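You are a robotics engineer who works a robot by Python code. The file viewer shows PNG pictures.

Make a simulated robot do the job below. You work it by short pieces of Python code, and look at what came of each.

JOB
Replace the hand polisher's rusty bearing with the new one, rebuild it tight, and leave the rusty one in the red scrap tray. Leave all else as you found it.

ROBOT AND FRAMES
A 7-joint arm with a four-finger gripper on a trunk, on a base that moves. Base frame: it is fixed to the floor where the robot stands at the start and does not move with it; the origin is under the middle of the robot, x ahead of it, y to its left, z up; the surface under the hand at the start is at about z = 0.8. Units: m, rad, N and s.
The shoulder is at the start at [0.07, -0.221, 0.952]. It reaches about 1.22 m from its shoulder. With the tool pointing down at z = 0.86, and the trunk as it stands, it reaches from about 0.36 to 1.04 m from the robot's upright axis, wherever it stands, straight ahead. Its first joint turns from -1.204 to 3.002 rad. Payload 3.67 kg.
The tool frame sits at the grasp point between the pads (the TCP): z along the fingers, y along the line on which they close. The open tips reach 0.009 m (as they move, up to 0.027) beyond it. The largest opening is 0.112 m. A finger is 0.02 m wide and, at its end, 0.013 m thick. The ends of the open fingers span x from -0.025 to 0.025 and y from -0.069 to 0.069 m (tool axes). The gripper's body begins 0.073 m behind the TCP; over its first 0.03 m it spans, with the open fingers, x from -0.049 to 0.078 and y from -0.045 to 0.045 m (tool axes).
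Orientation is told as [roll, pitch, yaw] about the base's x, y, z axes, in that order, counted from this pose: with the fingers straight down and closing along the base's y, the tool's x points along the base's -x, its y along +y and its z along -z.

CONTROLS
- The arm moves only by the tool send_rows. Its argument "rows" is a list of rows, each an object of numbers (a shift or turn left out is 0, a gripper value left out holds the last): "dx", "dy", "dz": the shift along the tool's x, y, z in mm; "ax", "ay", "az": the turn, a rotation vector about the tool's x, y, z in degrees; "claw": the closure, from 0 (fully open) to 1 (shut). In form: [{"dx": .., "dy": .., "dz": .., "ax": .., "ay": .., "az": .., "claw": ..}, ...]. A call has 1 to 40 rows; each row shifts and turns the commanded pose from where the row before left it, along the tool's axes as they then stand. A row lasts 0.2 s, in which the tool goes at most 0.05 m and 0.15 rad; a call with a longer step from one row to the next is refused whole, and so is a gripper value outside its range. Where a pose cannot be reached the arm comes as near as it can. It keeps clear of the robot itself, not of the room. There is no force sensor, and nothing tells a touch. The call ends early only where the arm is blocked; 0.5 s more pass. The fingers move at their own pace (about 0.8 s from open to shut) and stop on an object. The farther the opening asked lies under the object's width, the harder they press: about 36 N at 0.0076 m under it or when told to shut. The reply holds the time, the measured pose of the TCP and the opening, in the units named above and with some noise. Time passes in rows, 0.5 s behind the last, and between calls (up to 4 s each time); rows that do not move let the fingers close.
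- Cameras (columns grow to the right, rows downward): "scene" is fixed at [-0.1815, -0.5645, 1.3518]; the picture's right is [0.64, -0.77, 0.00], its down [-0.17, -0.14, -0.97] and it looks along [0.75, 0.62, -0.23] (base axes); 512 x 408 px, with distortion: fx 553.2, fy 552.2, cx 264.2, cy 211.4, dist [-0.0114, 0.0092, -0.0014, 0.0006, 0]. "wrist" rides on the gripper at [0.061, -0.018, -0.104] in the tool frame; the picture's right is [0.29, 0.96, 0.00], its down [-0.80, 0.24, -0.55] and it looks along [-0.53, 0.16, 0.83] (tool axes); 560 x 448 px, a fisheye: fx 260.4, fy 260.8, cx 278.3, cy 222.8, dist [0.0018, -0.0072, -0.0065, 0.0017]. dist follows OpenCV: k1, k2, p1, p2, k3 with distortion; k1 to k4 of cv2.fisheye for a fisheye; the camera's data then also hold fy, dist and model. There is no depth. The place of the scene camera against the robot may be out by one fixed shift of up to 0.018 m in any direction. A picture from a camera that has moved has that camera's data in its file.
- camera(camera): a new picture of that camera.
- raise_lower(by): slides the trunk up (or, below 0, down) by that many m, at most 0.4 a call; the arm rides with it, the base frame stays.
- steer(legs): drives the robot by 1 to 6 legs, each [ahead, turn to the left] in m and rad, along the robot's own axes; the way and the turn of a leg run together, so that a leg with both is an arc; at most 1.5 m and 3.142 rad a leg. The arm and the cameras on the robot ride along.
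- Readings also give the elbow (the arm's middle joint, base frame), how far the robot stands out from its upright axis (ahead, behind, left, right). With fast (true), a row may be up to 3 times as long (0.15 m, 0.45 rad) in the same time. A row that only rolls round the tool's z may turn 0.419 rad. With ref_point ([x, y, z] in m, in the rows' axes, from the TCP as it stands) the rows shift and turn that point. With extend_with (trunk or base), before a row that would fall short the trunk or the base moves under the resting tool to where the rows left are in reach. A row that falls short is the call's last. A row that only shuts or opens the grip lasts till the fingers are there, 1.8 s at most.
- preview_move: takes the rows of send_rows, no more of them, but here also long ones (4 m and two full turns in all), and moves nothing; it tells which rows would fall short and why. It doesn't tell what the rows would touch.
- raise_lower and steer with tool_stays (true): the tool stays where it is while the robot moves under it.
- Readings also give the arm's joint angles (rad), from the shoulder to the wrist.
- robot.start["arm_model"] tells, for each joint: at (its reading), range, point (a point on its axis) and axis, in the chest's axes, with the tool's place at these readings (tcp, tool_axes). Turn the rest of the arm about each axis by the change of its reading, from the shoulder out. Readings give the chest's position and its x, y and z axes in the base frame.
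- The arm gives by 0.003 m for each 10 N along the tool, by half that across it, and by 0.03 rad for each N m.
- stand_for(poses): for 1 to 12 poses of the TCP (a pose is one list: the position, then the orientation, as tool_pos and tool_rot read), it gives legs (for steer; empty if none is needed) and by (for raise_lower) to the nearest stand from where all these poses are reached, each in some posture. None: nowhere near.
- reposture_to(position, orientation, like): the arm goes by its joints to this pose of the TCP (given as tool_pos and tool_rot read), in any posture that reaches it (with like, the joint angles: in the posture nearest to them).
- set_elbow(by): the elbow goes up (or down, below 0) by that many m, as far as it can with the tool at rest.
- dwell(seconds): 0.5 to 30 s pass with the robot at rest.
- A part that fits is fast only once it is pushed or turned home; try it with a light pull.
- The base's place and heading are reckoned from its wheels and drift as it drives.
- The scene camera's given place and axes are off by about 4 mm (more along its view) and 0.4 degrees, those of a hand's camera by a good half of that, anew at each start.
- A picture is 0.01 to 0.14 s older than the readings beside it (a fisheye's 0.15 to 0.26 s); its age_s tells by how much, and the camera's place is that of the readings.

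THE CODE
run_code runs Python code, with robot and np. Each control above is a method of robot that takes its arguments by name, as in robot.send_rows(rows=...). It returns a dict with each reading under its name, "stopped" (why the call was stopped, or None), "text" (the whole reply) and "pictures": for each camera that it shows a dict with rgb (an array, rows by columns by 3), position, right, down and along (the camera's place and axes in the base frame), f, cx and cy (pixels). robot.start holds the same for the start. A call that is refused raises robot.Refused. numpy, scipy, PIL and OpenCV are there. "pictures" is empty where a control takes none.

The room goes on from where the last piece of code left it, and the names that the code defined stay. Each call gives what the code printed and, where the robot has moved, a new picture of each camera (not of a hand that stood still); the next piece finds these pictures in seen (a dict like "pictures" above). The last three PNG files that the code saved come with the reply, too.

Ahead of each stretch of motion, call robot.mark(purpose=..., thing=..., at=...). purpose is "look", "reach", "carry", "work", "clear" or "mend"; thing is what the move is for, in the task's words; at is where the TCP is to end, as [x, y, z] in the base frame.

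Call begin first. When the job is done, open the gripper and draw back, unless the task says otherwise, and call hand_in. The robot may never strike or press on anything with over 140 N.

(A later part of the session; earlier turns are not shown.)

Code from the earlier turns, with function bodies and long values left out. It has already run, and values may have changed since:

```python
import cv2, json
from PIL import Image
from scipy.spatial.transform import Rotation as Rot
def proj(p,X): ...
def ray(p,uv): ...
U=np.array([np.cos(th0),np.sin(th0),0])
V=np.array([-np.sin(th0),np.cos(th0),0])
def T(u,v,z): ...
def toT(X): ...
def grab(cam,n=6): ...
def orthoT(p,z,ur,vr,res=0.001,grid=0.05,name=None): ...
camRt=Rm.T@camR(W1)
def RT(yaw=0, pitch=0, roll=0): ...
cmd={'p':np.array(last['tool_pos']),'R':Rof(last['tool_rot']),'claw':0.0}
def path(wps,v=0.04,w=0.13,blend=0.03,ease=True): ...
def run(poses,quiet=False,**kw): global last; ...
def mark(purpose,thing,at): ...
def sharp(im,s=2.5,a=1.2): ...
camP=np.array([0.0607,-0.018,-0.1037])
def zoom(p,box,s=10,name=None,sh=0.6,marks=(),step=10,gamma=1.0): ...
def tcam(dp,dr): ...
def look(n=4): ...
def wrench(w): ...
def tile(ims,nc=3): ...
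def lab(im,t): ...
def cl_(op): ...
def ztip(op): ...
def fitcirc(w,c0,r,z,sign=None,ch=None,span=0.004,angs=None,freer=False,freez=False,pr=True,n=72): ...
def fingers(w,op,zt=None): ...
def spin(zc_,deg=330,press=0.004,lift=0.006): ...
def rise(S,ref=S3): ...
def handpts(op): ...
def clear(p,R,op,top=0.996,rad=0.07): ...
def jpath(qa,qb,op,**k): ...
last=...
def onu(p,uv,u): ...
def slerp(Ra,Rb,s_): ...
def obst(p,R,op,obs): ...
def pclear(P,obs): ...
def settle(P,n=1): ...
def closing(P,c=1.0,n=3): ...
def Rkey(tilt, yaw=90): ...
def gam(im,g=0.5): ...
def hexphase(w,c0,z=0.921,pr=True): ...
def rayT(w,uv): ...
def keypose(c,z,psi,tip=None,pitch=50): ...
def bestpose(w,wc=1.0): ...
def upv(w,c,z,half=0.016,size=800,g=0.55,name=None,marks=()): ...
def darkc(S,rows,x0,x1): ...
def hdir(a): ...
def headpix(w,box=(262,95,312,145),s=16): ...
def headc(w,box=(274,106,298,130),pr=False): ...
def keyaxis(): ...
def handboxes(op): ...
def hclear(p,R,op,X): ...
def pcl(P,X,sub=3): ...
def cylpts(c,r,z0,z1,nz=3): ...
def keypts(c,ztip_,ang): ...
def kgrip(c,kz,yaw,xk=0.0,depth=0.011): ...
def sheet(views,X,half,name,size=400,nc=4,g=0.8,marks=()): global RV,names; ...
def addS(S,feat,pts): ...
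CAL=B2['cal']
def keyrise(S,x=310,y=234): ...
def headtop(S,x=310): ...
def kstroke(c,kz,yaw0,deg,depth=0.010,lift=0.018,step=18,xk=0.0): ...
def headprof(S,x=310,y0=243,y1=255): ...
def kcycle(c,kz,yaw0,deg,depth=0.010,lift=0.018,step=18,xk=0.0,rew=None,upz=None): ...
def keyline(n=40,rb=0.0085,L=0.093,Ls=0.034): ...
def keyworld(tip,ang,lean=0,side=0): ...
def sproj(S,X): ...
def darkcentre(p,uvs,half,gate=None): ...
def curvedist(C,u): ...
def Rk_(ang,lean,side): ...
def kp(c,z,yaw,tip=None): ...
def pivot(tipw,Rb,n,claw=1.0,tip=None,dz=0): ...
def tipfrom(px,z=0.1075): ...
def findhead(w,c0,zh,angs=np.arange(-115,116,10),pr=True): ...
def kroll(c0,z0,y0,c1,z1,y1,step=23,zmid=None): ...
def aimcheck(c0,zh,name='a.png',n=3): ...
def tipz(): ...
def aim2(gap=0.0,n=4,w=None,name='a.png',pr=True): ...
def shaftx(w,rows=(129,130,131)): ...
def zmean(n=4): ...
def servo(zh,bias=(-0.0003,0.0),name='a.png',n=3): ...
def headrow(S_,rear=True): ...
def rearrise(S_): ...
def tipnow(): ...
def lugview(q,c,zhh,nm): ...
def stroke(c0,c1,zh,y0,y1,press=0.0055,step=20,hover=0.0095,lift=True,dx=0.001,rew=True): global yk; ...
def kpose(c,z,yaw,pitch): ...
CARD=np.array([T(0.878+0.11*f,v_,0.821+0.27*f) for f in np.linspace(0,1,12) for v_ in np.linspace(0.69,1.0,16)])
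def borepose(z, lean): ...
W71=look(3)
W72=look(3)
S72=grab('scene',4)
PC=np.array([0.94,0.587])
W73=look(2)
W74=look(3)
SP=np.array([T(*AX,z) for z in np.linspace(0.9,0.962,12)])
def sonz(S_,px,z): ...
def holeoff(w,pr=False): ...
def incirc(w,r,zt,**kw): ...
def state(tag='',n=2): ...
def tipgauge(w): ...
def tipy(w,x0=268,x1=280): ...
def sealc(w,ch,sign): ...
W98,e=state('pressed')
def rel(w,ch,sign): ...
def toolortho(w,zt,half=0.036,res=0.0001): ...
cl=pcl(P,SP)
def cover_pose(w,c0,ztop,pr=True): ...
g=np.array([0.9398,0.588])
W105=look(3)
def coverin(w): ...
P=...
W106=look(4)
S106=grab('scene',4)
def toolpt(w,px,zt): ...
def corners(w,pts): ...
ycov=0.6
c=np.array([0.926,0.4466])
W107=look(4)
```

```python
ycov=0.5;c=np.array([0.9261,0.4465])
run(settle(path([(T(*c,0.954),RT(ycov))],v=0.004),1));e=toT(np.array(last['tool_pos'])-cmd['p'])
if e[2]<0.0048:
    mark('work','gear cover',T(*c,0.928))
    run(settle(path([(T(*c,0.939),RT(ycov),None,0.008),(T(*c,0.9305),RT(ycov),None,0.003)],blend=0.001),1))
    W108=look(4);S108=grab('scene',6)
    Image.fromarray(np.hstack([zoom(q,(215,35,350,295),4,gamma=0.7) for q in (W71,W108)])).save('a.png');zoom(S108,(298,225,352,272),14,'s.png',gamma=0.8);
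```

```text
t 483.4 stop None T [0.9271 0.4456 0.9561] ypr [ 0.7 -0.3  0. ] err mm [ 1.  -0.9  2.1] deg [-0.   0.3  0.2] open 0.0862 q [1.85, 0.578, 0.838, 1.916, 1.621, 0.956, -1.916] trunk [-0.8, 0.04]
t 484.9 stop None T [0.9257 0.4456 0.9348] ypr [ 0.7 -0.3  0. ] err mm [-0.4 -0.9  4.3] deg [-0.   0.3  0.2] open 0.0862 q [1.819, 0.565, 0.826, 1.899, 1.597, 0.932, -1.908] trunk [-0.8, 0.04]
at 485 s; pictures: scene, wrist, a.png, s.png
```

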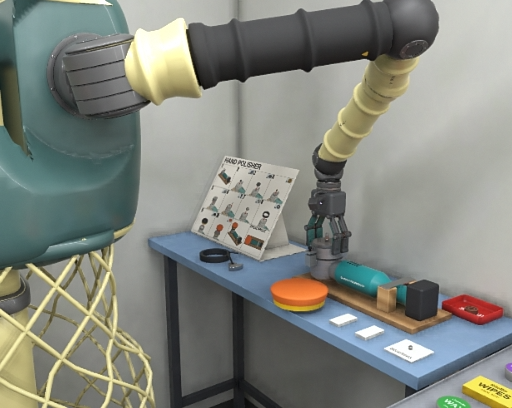

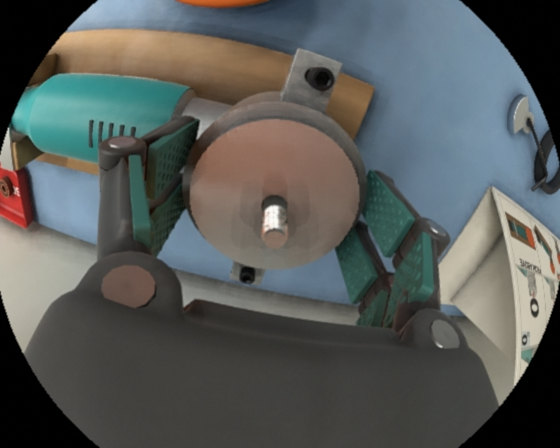

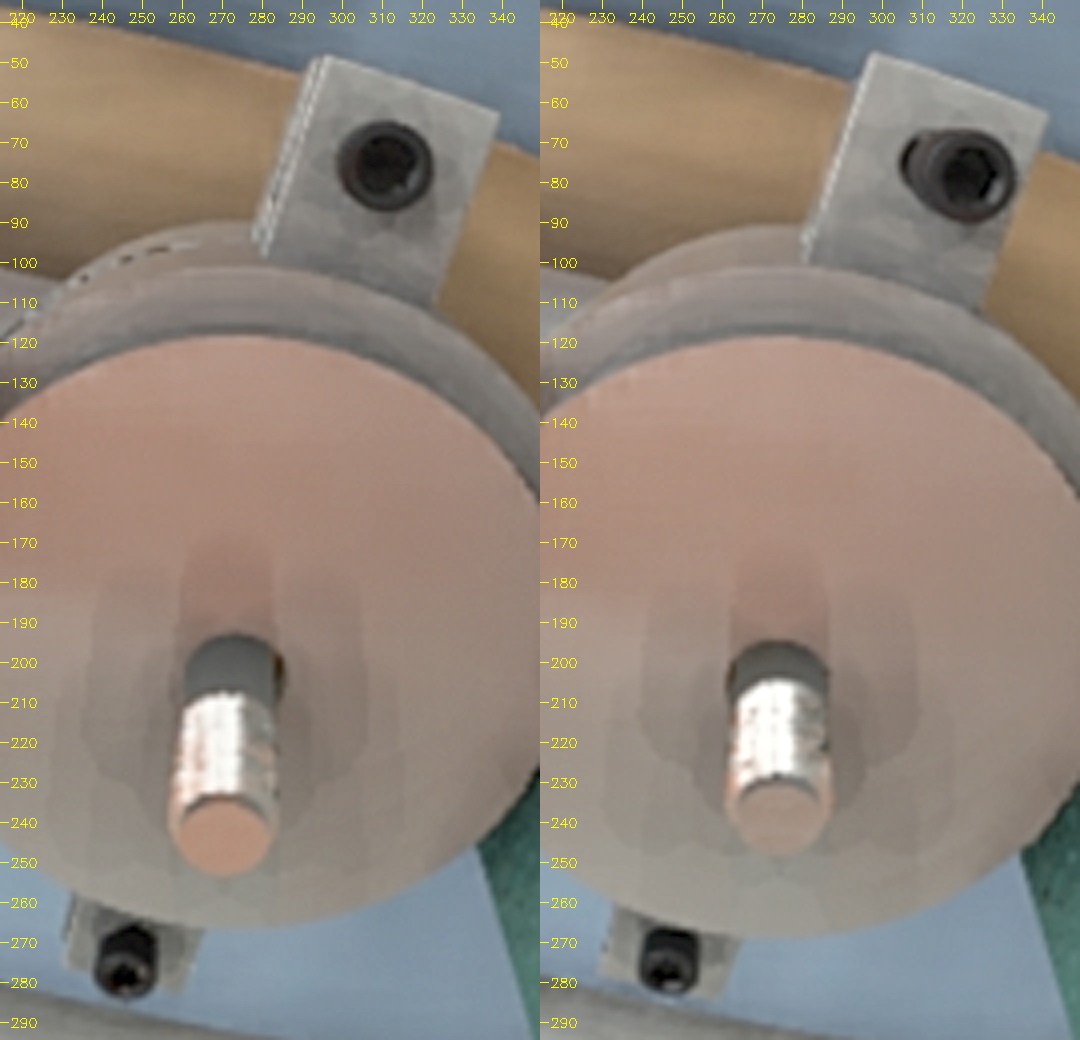

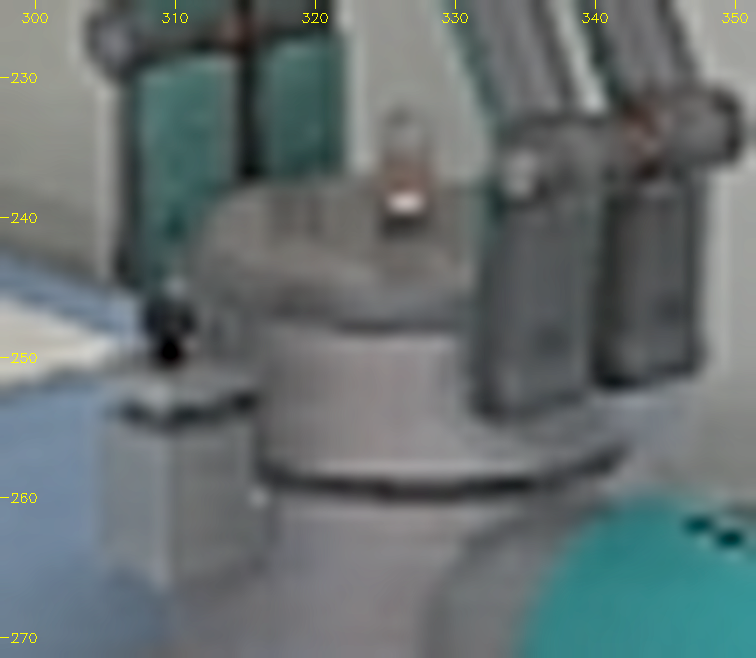

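```python
zoom(W108,(285,42,350,105),14,'a.png',gamma=0.6);
print('head top',toolpt(W108,(321.8,78.3),0.001),'hole left edge',toolpt(W108,(304.3,73),0.0127),'hanging head',toolpt(W106,(313.6,74.6),0.0067),'rear hanging',toolpt(W106,(246.5,277.5),0.0067),'rear now',toolpt(W108,(246.7,277.3),0.0067))
print('orig head',toolpt(W73,(311,74.7),0.009),'seated, loose',toolpt(W71,(310.8,75.8),0.0054),toolpt(W72,(311.2,74.7),0.009))
print(incirc(W108,0.0045,-0.024,span=0.002,freer=True),incirc(W71,0.0045,-0.029,span=0.002,freer=True))
Image.fromarray(np.hstack([zoom(q,(265,45,305,110),10,gamma=1.0,sh=0.8) for q in (W71,W72,W108)])).save('b.png')
```

```text
head top [-57.9622   1.721 ] hole left edge [-57.8522  -3.9096] hanging head [-58.3744  -0.8648] rear hanging [55.3906 -0.6172] rear now [55.1857 -0.5396]
orig head [-58.0185  -1.5236] seated, loose [-57.5175  -1.9245] [-58.0456  -1.4474]
(array([-0.25,  0.4 ]), -0.024, np.float64(0.0046)) (array([-1.45, -1.41]), -0.029, np.float64(0.0045))
at 485 s; pictures: a.png, b.png
```

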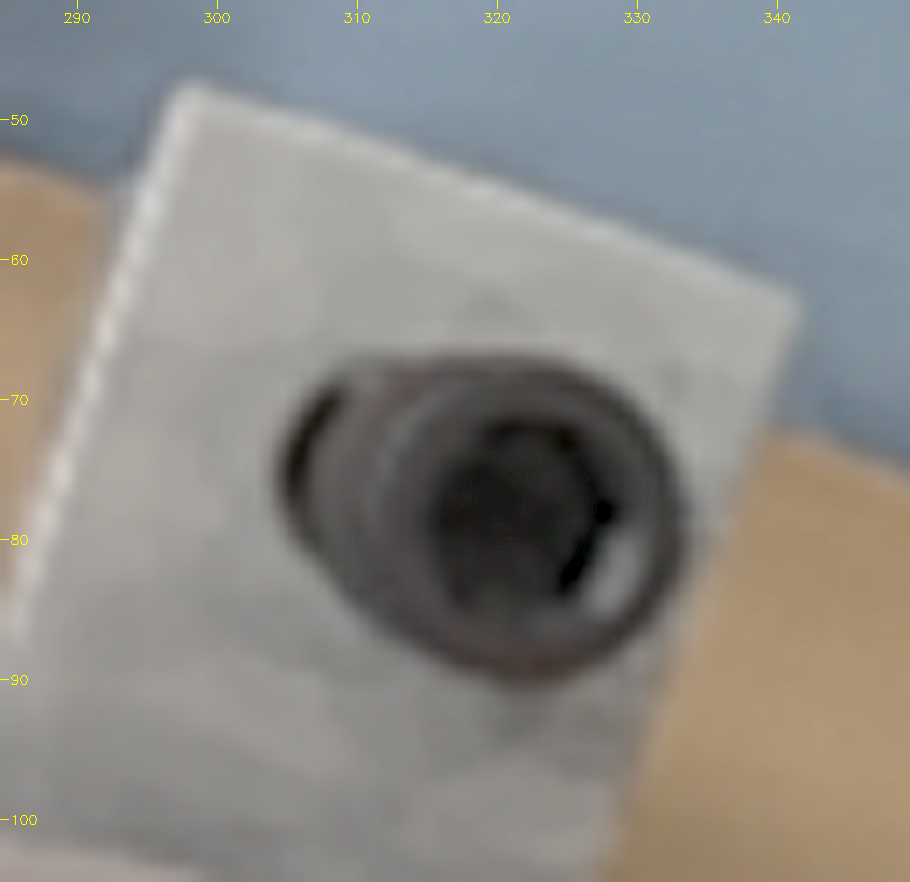

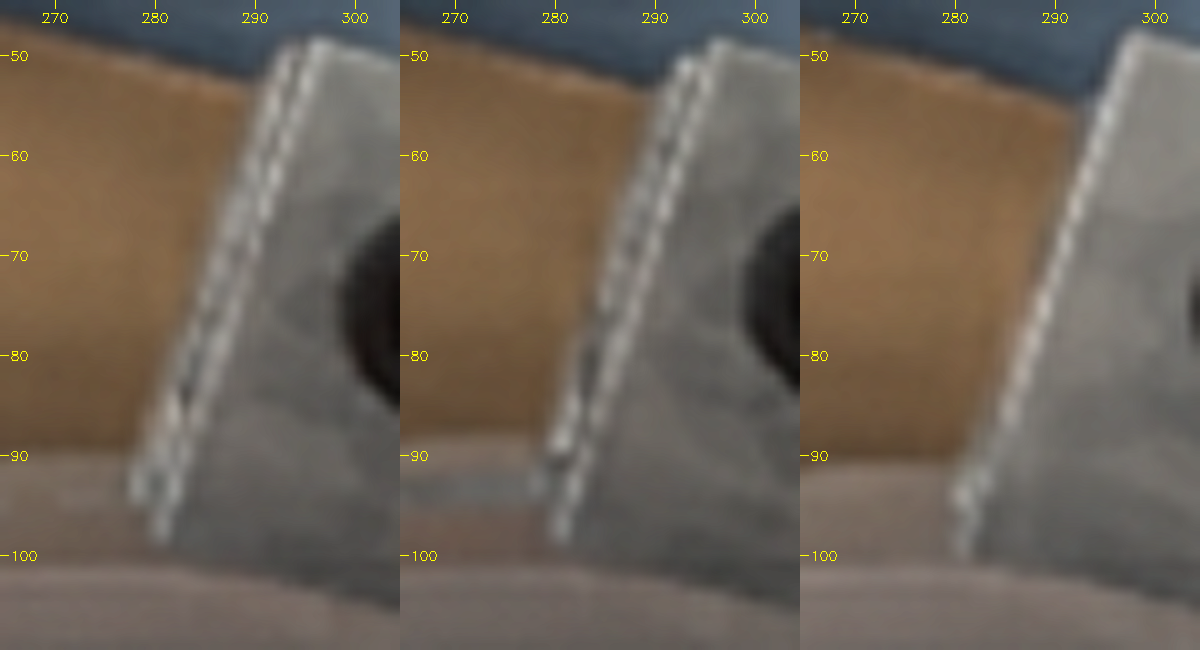

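```python
mark('mend','front screw: line it up with its hole',cmd['p'])
c2=c+[0,0.0006]
run([(T(*c2,0.9315),RT(0.1),1.0),(T(*c2,0.932),RT(-0.3),1.0),(T(*c2,0.932),RT(-0.7),1.0),(T(*c2,0.932),RT(-0.7),1.0)])
W109=look(4);S109=grab('scene',6)
Image.fromarray(np.vstack([np.hstack([zoom(q,(275,42,350,105),8,gamma=0.7) for q in (W108,W109)]),np.hstack([zoom(q,(215,240,290,295),8,gamma=0.7) for q in (W108,W109)])])).save('a.png');zoom(S109,(298,225,352,272),14,'s.png',gamma=0.8);
```

```text
t 486.0 stop None T [0.9255 0.4467 0.9349] ypr [-0.3 -0.3  0.1] err mm [-0.6 -0.4  2.9] deg [0.1 0.3 0.4] open 0.0862 q [1.82, 0.565, 0.827, 1.899, 1.599, 0.932, -1.89] trunk [-0.8, 0.04]
at 486 s; pictures: scene, wrist, a.png, s.png
```

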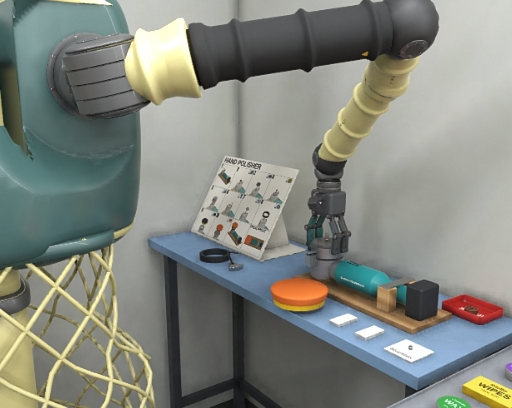

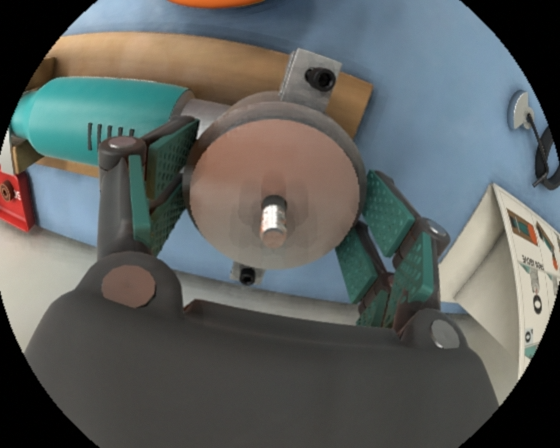

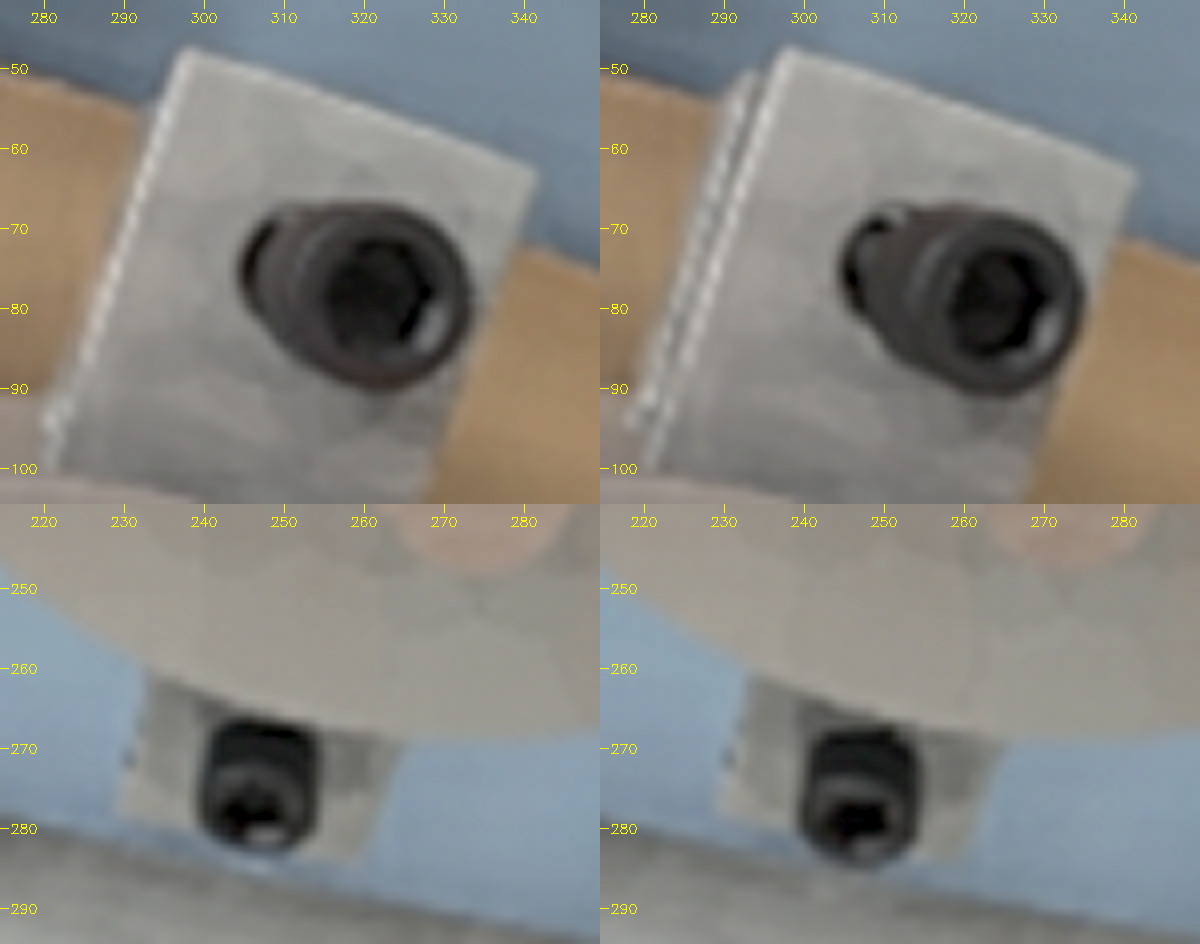

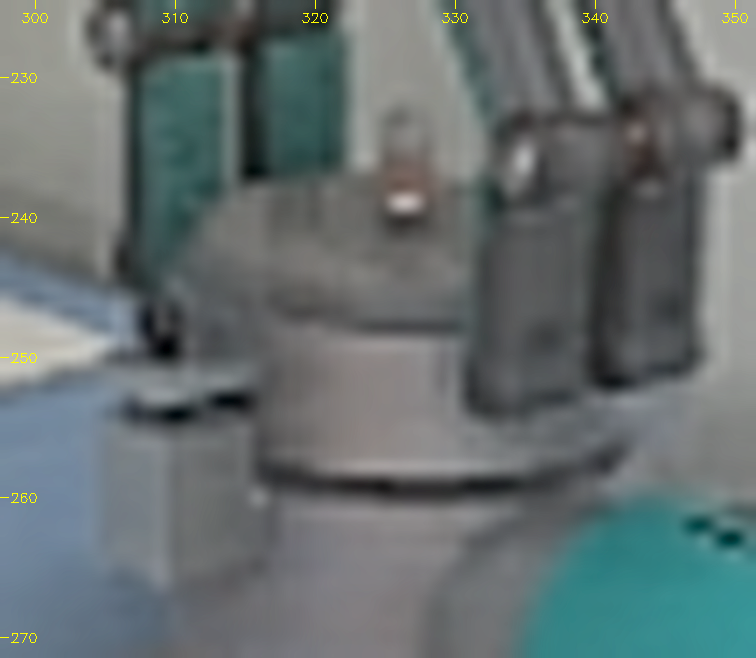

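```python
c3=c2+[0.0006,0]
run([(T(*c3,0.9325),RT(-1.2),1.0),(T(*c3,0.9325),RT(-1.2),1.0)],quiet=True);Wa=look(2)
run([(T(*c3,0.9325),RT(-0.5),1.0),(T(*(c3-[0,0.0003]),0.9325),RT(0.2),1.0),(T(*(c3-[0,0.0005]),0.9325),RT(0.8),1.0),(T(*(c3-[0,0.0005]),0.9325),RT(0.8),1.0)])
W110=look(4);S110=grab('scene',6)
Image.fromarray(np.vstack([np.hstack([zoom(q,(275,42,350,105),8,gamma=0.7) for q in (Wa,W110)]),np.hstack([zoom(q,(215,240,290,295),8,gamma=0.7) for q in (Wa,W110)])])).save('a.png');zoom(S110,(298,225,352,272),14,'s.png',gamma=0.8);
```

```text
t 487.5 stop None T [0.9268 0.4444 0.9352] ypr [ 1.2 -0.3  0.2] err mm [ 0.1 -2.2  2.7] deg [0.2 0.3 0.4] open 0.0862 q [1.82, 0.567, 0.827, 1.899, 1.6, 0.932, -1.92] trunk [-0.8, 0.04]
at 487 s; pictures: scene, wrist, a.png, s.png
```

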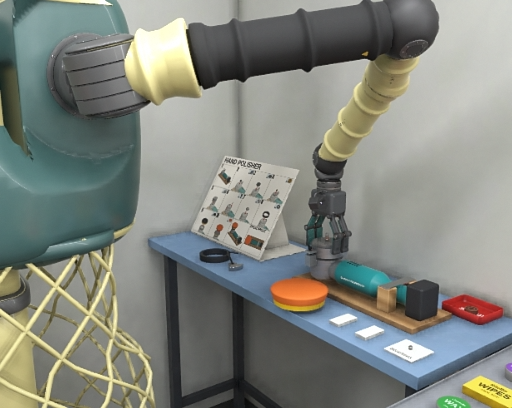

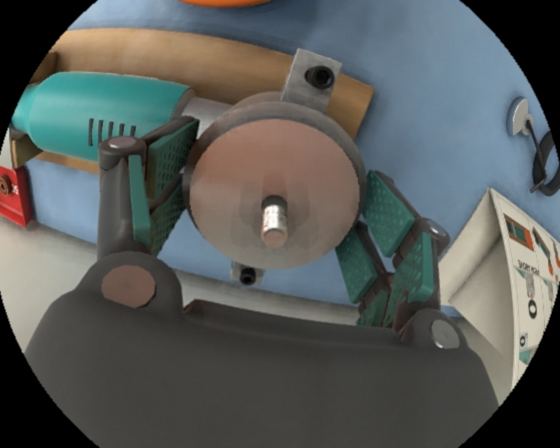

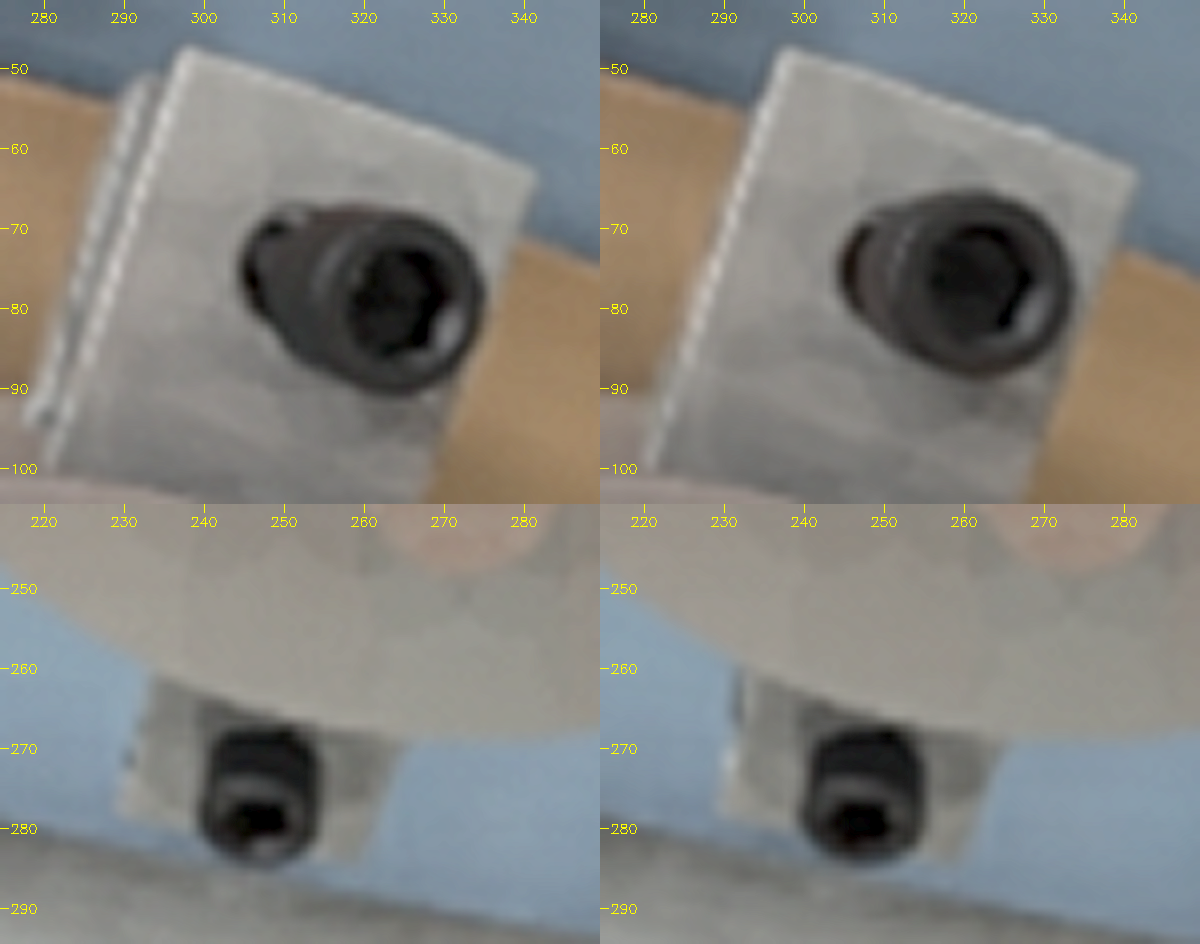

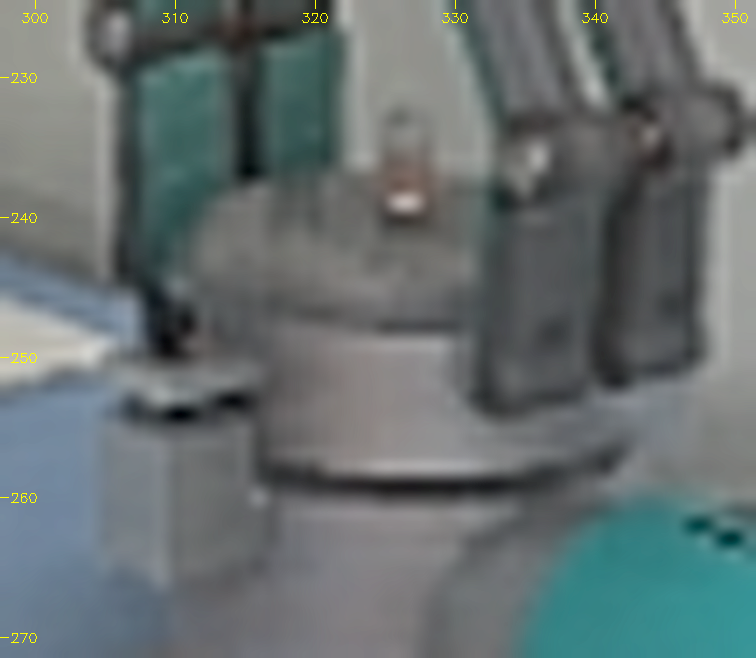

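```python
def tv(w,zt,xr,yr,res=0.00005):
    q=dict(w);p=T(0.9,0.4,1.0);R=RT(0);q['position']=p+R@(camP+CAL['dp']);M=R@Rot.from_rotvec(CAL['dr']).as_matrix()@camRt;q['right'],q['down'],q['along']=M.T
    uu,vv=np.meshgrid(np.arange(*xr,res),np.arange(*yr,res),indexing='ij');Pw=T(0.9,0.4,1.0-zt)+uu[...,None]*U+vv[...,None]*V;uv=proj(q,Pw).astype(np.float32)
    im=gam(sharp(cv2.remap(np.ascontiguousarray(w['rgb']),uv[...,0],uv[...,1],cv2.INTER_CUBIC),8,0.8),0.8)
    for a in np.arange(np.ceil(xr[0]*200)/200,xr[1],0.005):
        for b in np.arange(np.ceil(yr[0]*200)/200,yr[1],0.005): cv2.circle(im,(int((b-yr[0])/res),int((a-xr[0])/res)),2,(255,0,255),-1)
    return im
xr,yr=(-0.072,-0.04),(-0.016,0.0)
ims=[lab(tv(w,zt,xr,yr),n) for n,w,zt in (('W98',W98,0.9231-0.909),('W71',W71,0.021),('W109',W109,0.0245),('Wa',Wa,0.0245))]
Image.fromarray(np.hstack(ims)).save('a.png');print(holeoff(W98))
for nm,zt in (('W71',0.033),('W72',0.0455),('W108',0.037),('W109',0.037),('W110',0.037)):
    w=globals()[nm];print(nm,'cover top',incirc(w,0.0385,0.002 if nm<'W8' and len(nm)==3 else 0.0,span=0.002,freer=True),'tip',[incirc(w,0.0045,z,span=0.002,freer=True) for z in ((-0.029,) if nm=='W71' else (-0.0165,) if nm=='W72' else (-0.025,))])
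print(S110['rgb'][254:264,322:328].mean((1,2)).round(),S72['rgb'][252:264,322:328].mean((1,2)).round())
```

```text
[-0.     -0.0001]
W71 cover top (array([0.62, 0.18]), 0.002, np.float64(0.039)) tip [(array([-1.45, -1.41]), -0.029, np.float64(0.0045))]
W72 cover top (array([0.63, 0.17]), 0.002, np.float64(0.039)) tip [(array([-1.  , -0.68]), -0.0165, np.float64(0.0046))]
W108 cover top (array([0.28, 0.18]), 0.0, np.float64(0.039)) tip [(array([-0.98,  0.19]), -0.025, np.float64(0.0045))]
W109 cover top (array([0.26, 0.18]), 0.0, np.float64(0.0389)) tip [(array([-1.08, -0.42]), -0.025, np.float64(0.0045))]
W110 cover top (array([0.27, 0.19]), 0.0, np.float64(0.039)) tip [(array([-1.1 ,  0.04]), -0.025, np.float64(0.0045))]
[116. 118. 119. 120. 119.  46.  64. 109. 114. 112.] [119. 118. 119. 123.  73.  46.  55.  49.  67. 110. 115. 112.]
at 487 s; pictures: a.png
```

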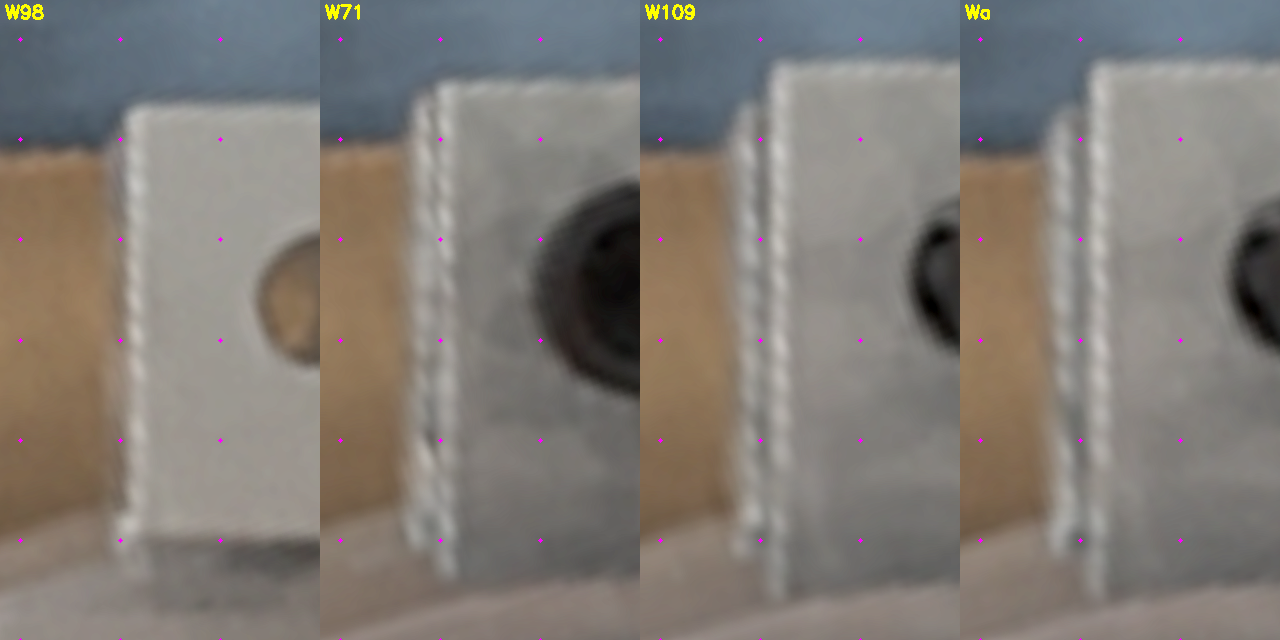

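```python
c4=np.array([0.9278,0.4470])
run([(T(*c4,0.9325),RT(0.3),1.0),(T(*c4,0.9315),RT(-0.3),1.0),(T(*c4,0.9295),RT(-0.5),1.0),(T(*c4,0.9275),RT(-0.5),1.0),(T(*c4,0.9275),RT(-0.5),1.0)])
W111=look(4);S111=grab('scene',6)
Image.fromarray(np.vstack([np.hstack([zoom(q,(275,42,350,105),8,gamma=0.7) for q in (W110,W111)]),np.hstack([zoom(q,(215,240,290,295),8,gamma=0.7) for q in (W110,W111)])])).save('a.png');zoom(S111,(298,225,352,272),14,'s.png',gamma=0.8);
print(S111['rgb'][254:264,322:328].mean((1,2)).round())
```

```text
t 488.5 stop None T [0.926  0.4453 0.9307] ypr [-0.1 -0.2  0. ] err mm [-1.8 -1.7  3.2] deg [0.  0.2 0.4] open 0.0862 q [1.815, 0.562, 0.824, 1.895, 1.593, 0.927, -1.894] trunk [-0.8, 0.04]
[113. 113. 116. 116. 116. 113.  95. 107. 114. 112.]
at 489 s; pictures: scene, wrist, a.png, s.png
```

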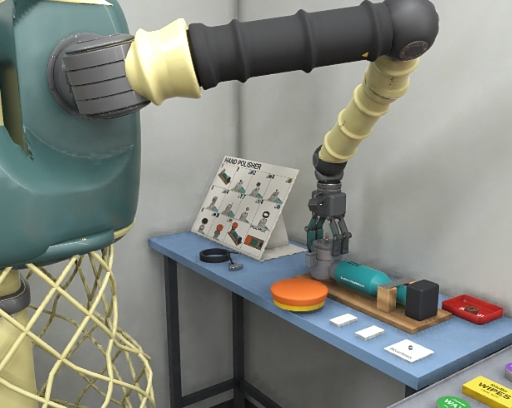

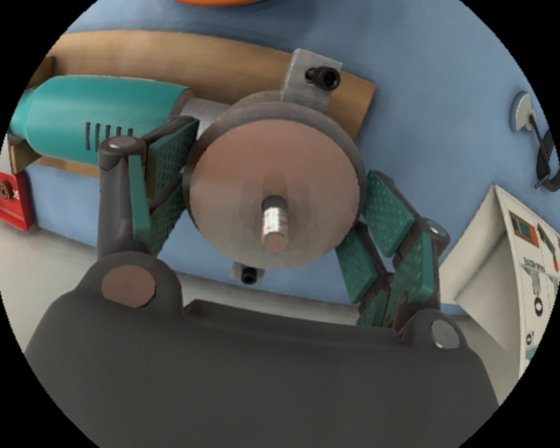

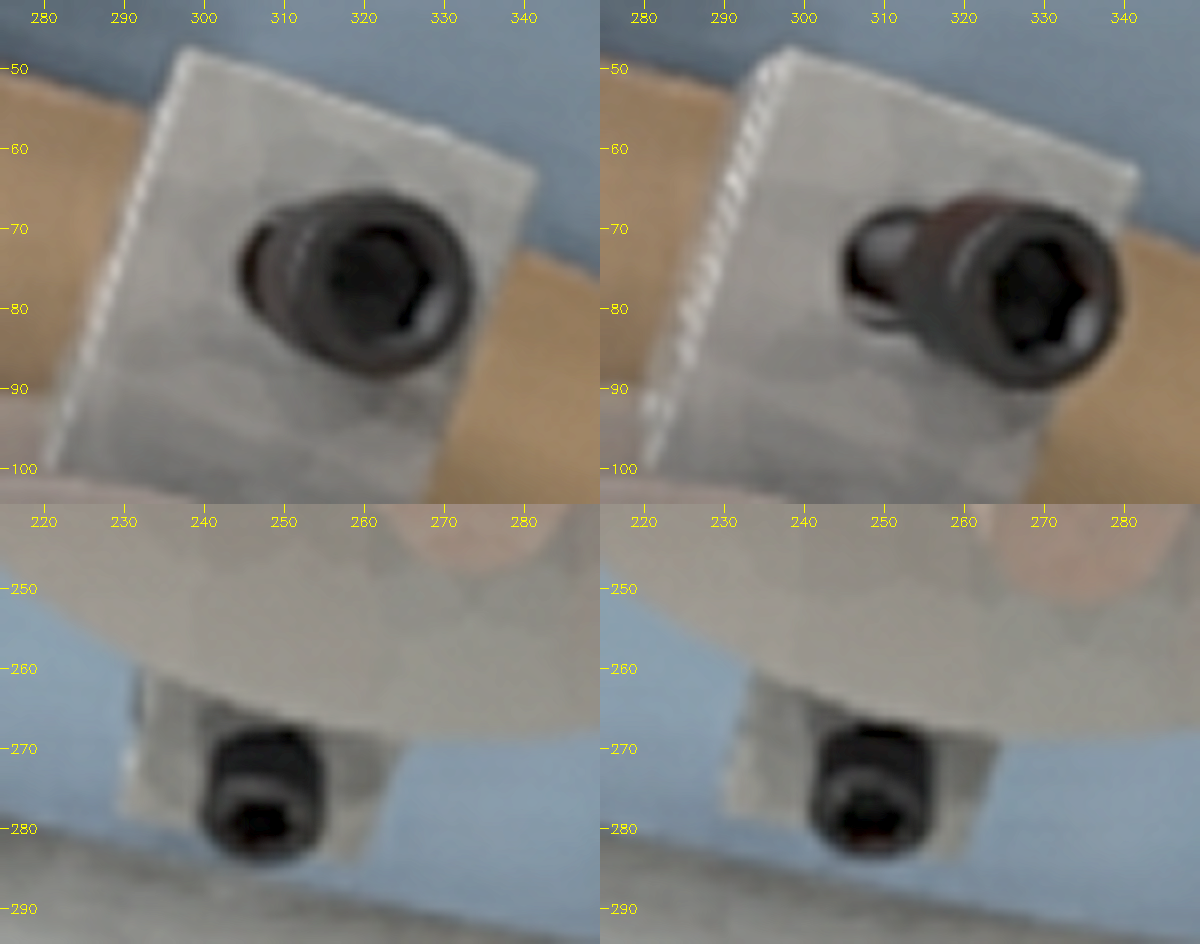

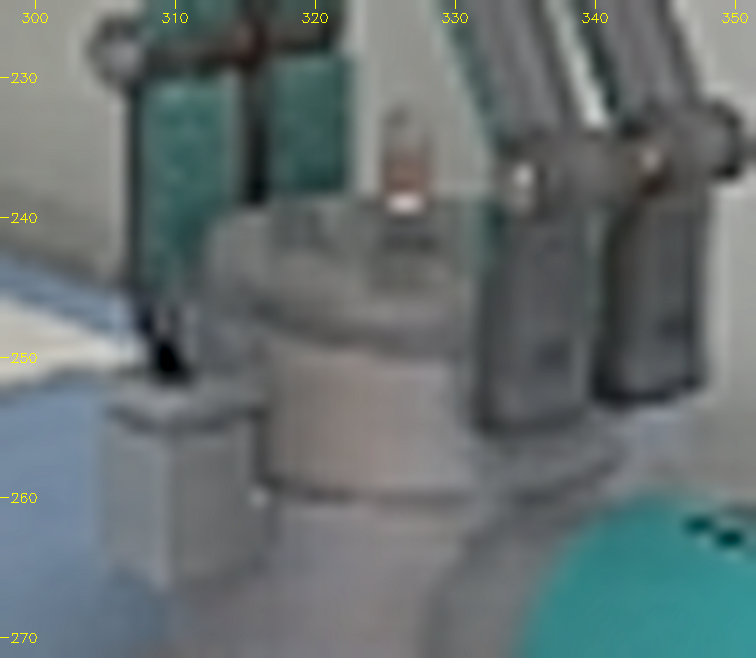

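```python
xr,yr=(-0.072,-0.04),(-0.016,0.012)
ims=[lab(tv(w,zt,xr,yr),n) for n,w,zt in (('W71',W71,0.021),('W111',W111,0.0197))]
xr=(0.04,0.072);yr=(-0.014,0.014)
ims+=[lab(tv(w,zt,xr,yr),n) for n,w,zt in (('W71 rear',W71,0.0054),('W111 rear',W111,0.0043))]
Image.fromarray(tile(ims,2)).save('a.png')
Image.fromarray(np.hstack([zoom(q,(225,255,270,295),10,gamma=0.6,step=5) for q in (W71,W72,W111)])).save('b.png')
```

```text
at 489 s; pictures: a.png, b.png
```

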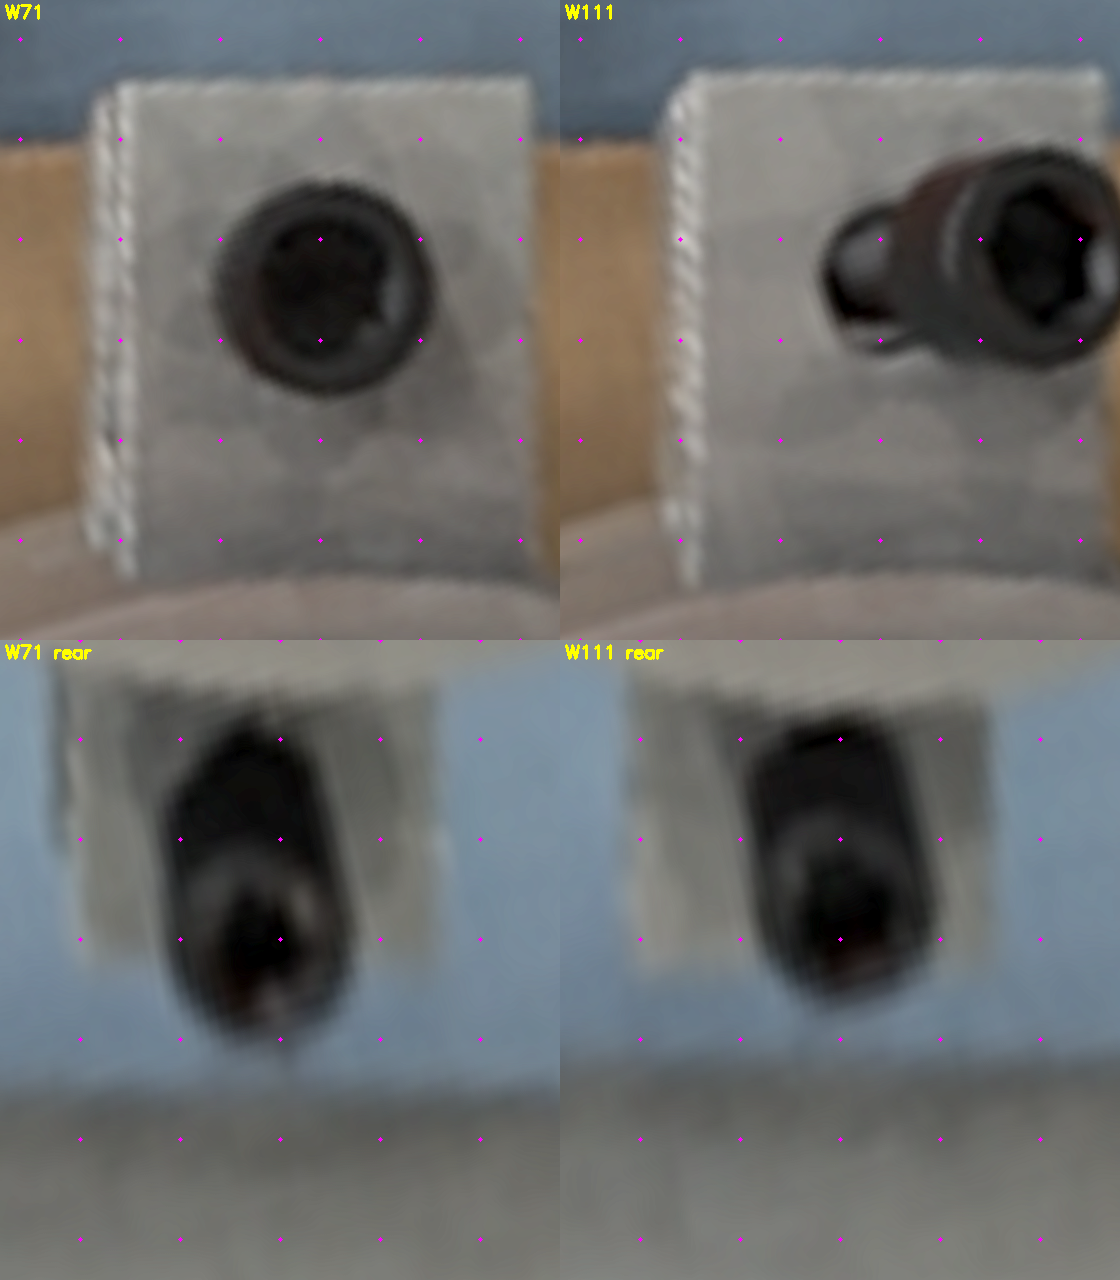

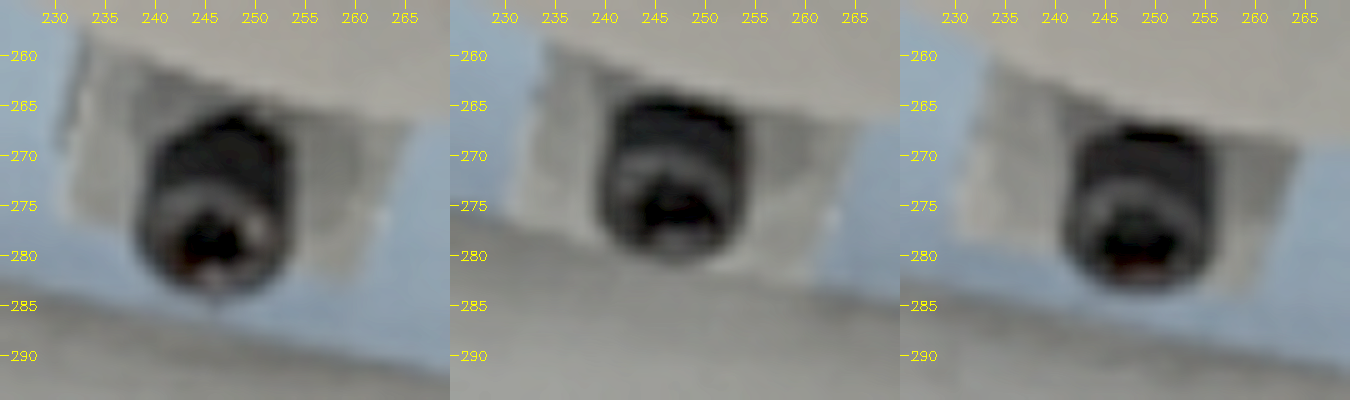

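```python
c5=np.array([0.9286,0.4470])
P=[(T(*c5,0.9288),RT(-0.5),1.0)]+[(T(*c5,0.9288),RT(y),1.0) for y in(-0.2,0.1,0.4,0.7,0.7)]
run(P);W112=look(4);S112=grab('scene',6)
xr,yr=(-0.072,-0.04),(-0.016,0.016)
Image.fromarray(np.hstack([lab(tv(w,zt,xr,yr),n) for n,w,zt in (('W111',W111,0.0197),('W112',W112,0.0205))])).save('a.png');zoom(S112,(298,225,352,272),14,'s.png',gamma=0.8);
print(S112['rgb'][254:264,322:328].mean((1,2)).round())
```

```text
t 489.8 stop None T [0.9271 0.4465 0.9315] ypr [ 1.  -0.3  0.1] err mm [-1.5 -0.5  2.7] deg [0.1 0.3 0.2] open 0.0862 q [1.817, 0.562, 0.826, 1.894, 1.595, 0.929, -1.913] trunk [-0.8, 0.04]
[113. 114. 116. 116. 118. 104.  71. 107. 114. 111.]
at 490 s; pictures: scene, wrist, a.png, s.png
```

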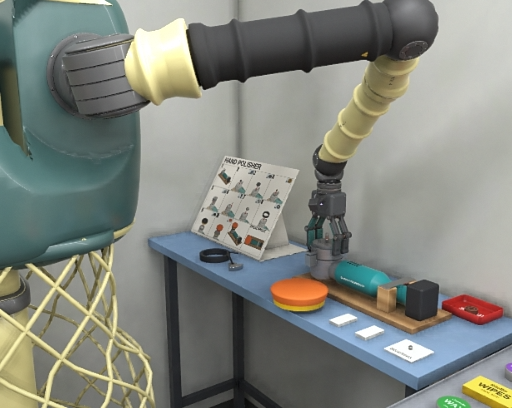

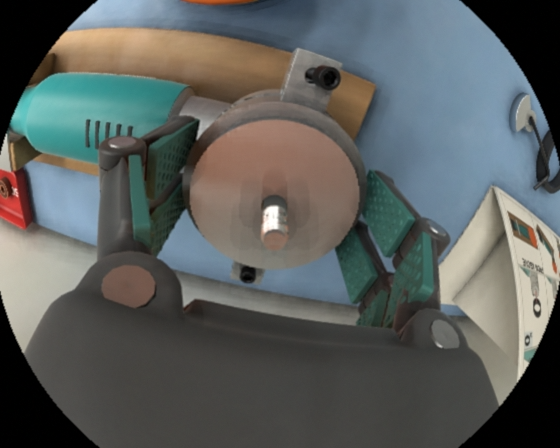

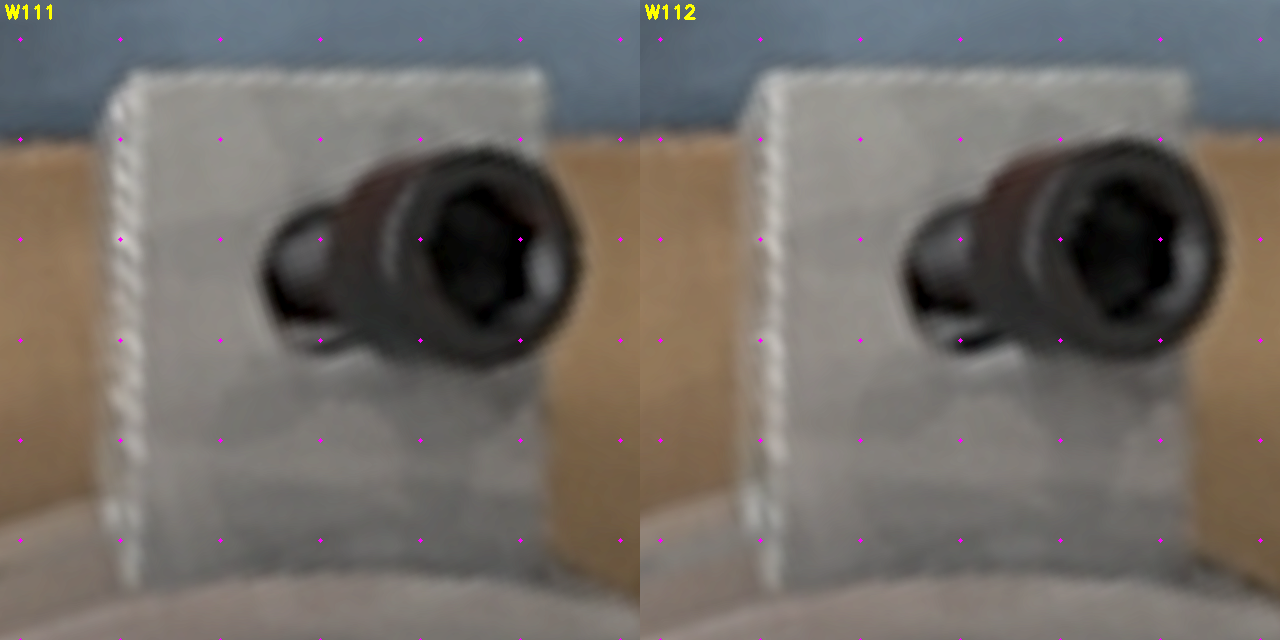

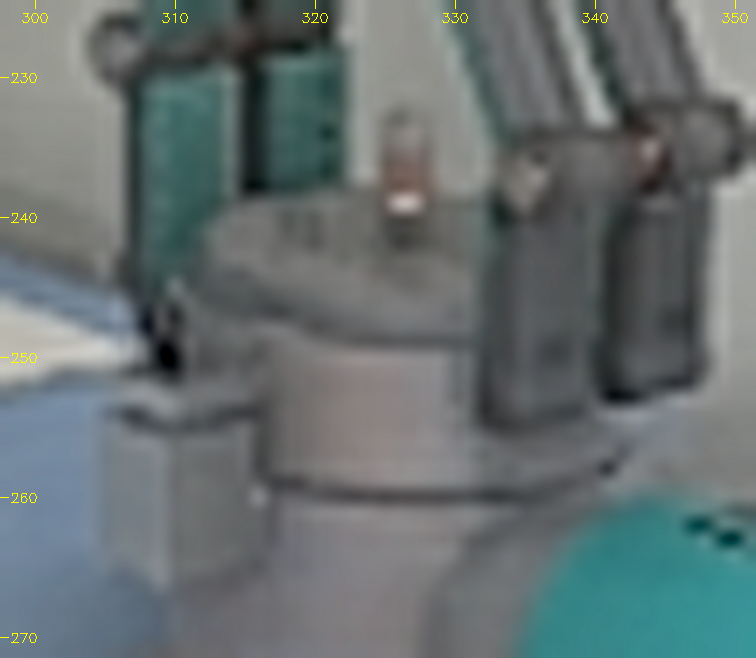

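```python
c6=np.array([0.9280,0.4468]);y6=0.2
run(settle(path([(T(*c6,0.9395),RT(y6))],v=0.005),1));W113=look(4);S113=grab('scene',6)
print(S113['rgb'][252:264,322:328].mean((1,2)).round())
xr,yr=(-0.072,-0.04),(-0.016,0.016)
Image.fromarray(np.hstack([lab(tv(W113,0.0197+0.0112,xr,yr),'boss plane'),lab(tv(W113,0.0067,xr,yr),'head plane')])).save('a.png');zoom(S113,(298,225,352,272),14,'s.png',gamma=0.8);
Image.fromarray(np.hstack([zoom(q,(225,255,270,295),10,gamma=0.6,step=5) for q in (W106,W112,W113)])).save('b.png')
```

```text
t 490.9 stop None T [0.9267 0.4456 0.9416] ypr [ 0.5 -0.5  0.2] err mm [-1.3 -1.2  2.1] deg [0.2 0.5 0.3] open 0.0862 q [1.831, 0.567, 0.829, 1.901, 1.613, 0.939, -1.913] trunk [-0.8, 0.04]
[121. 119. 121. 100.  47.  52.  64.  58.  73. 111. 115. 112.]
at 491 s; pictures: scene, wrist, a.png, s.png, b.png
```

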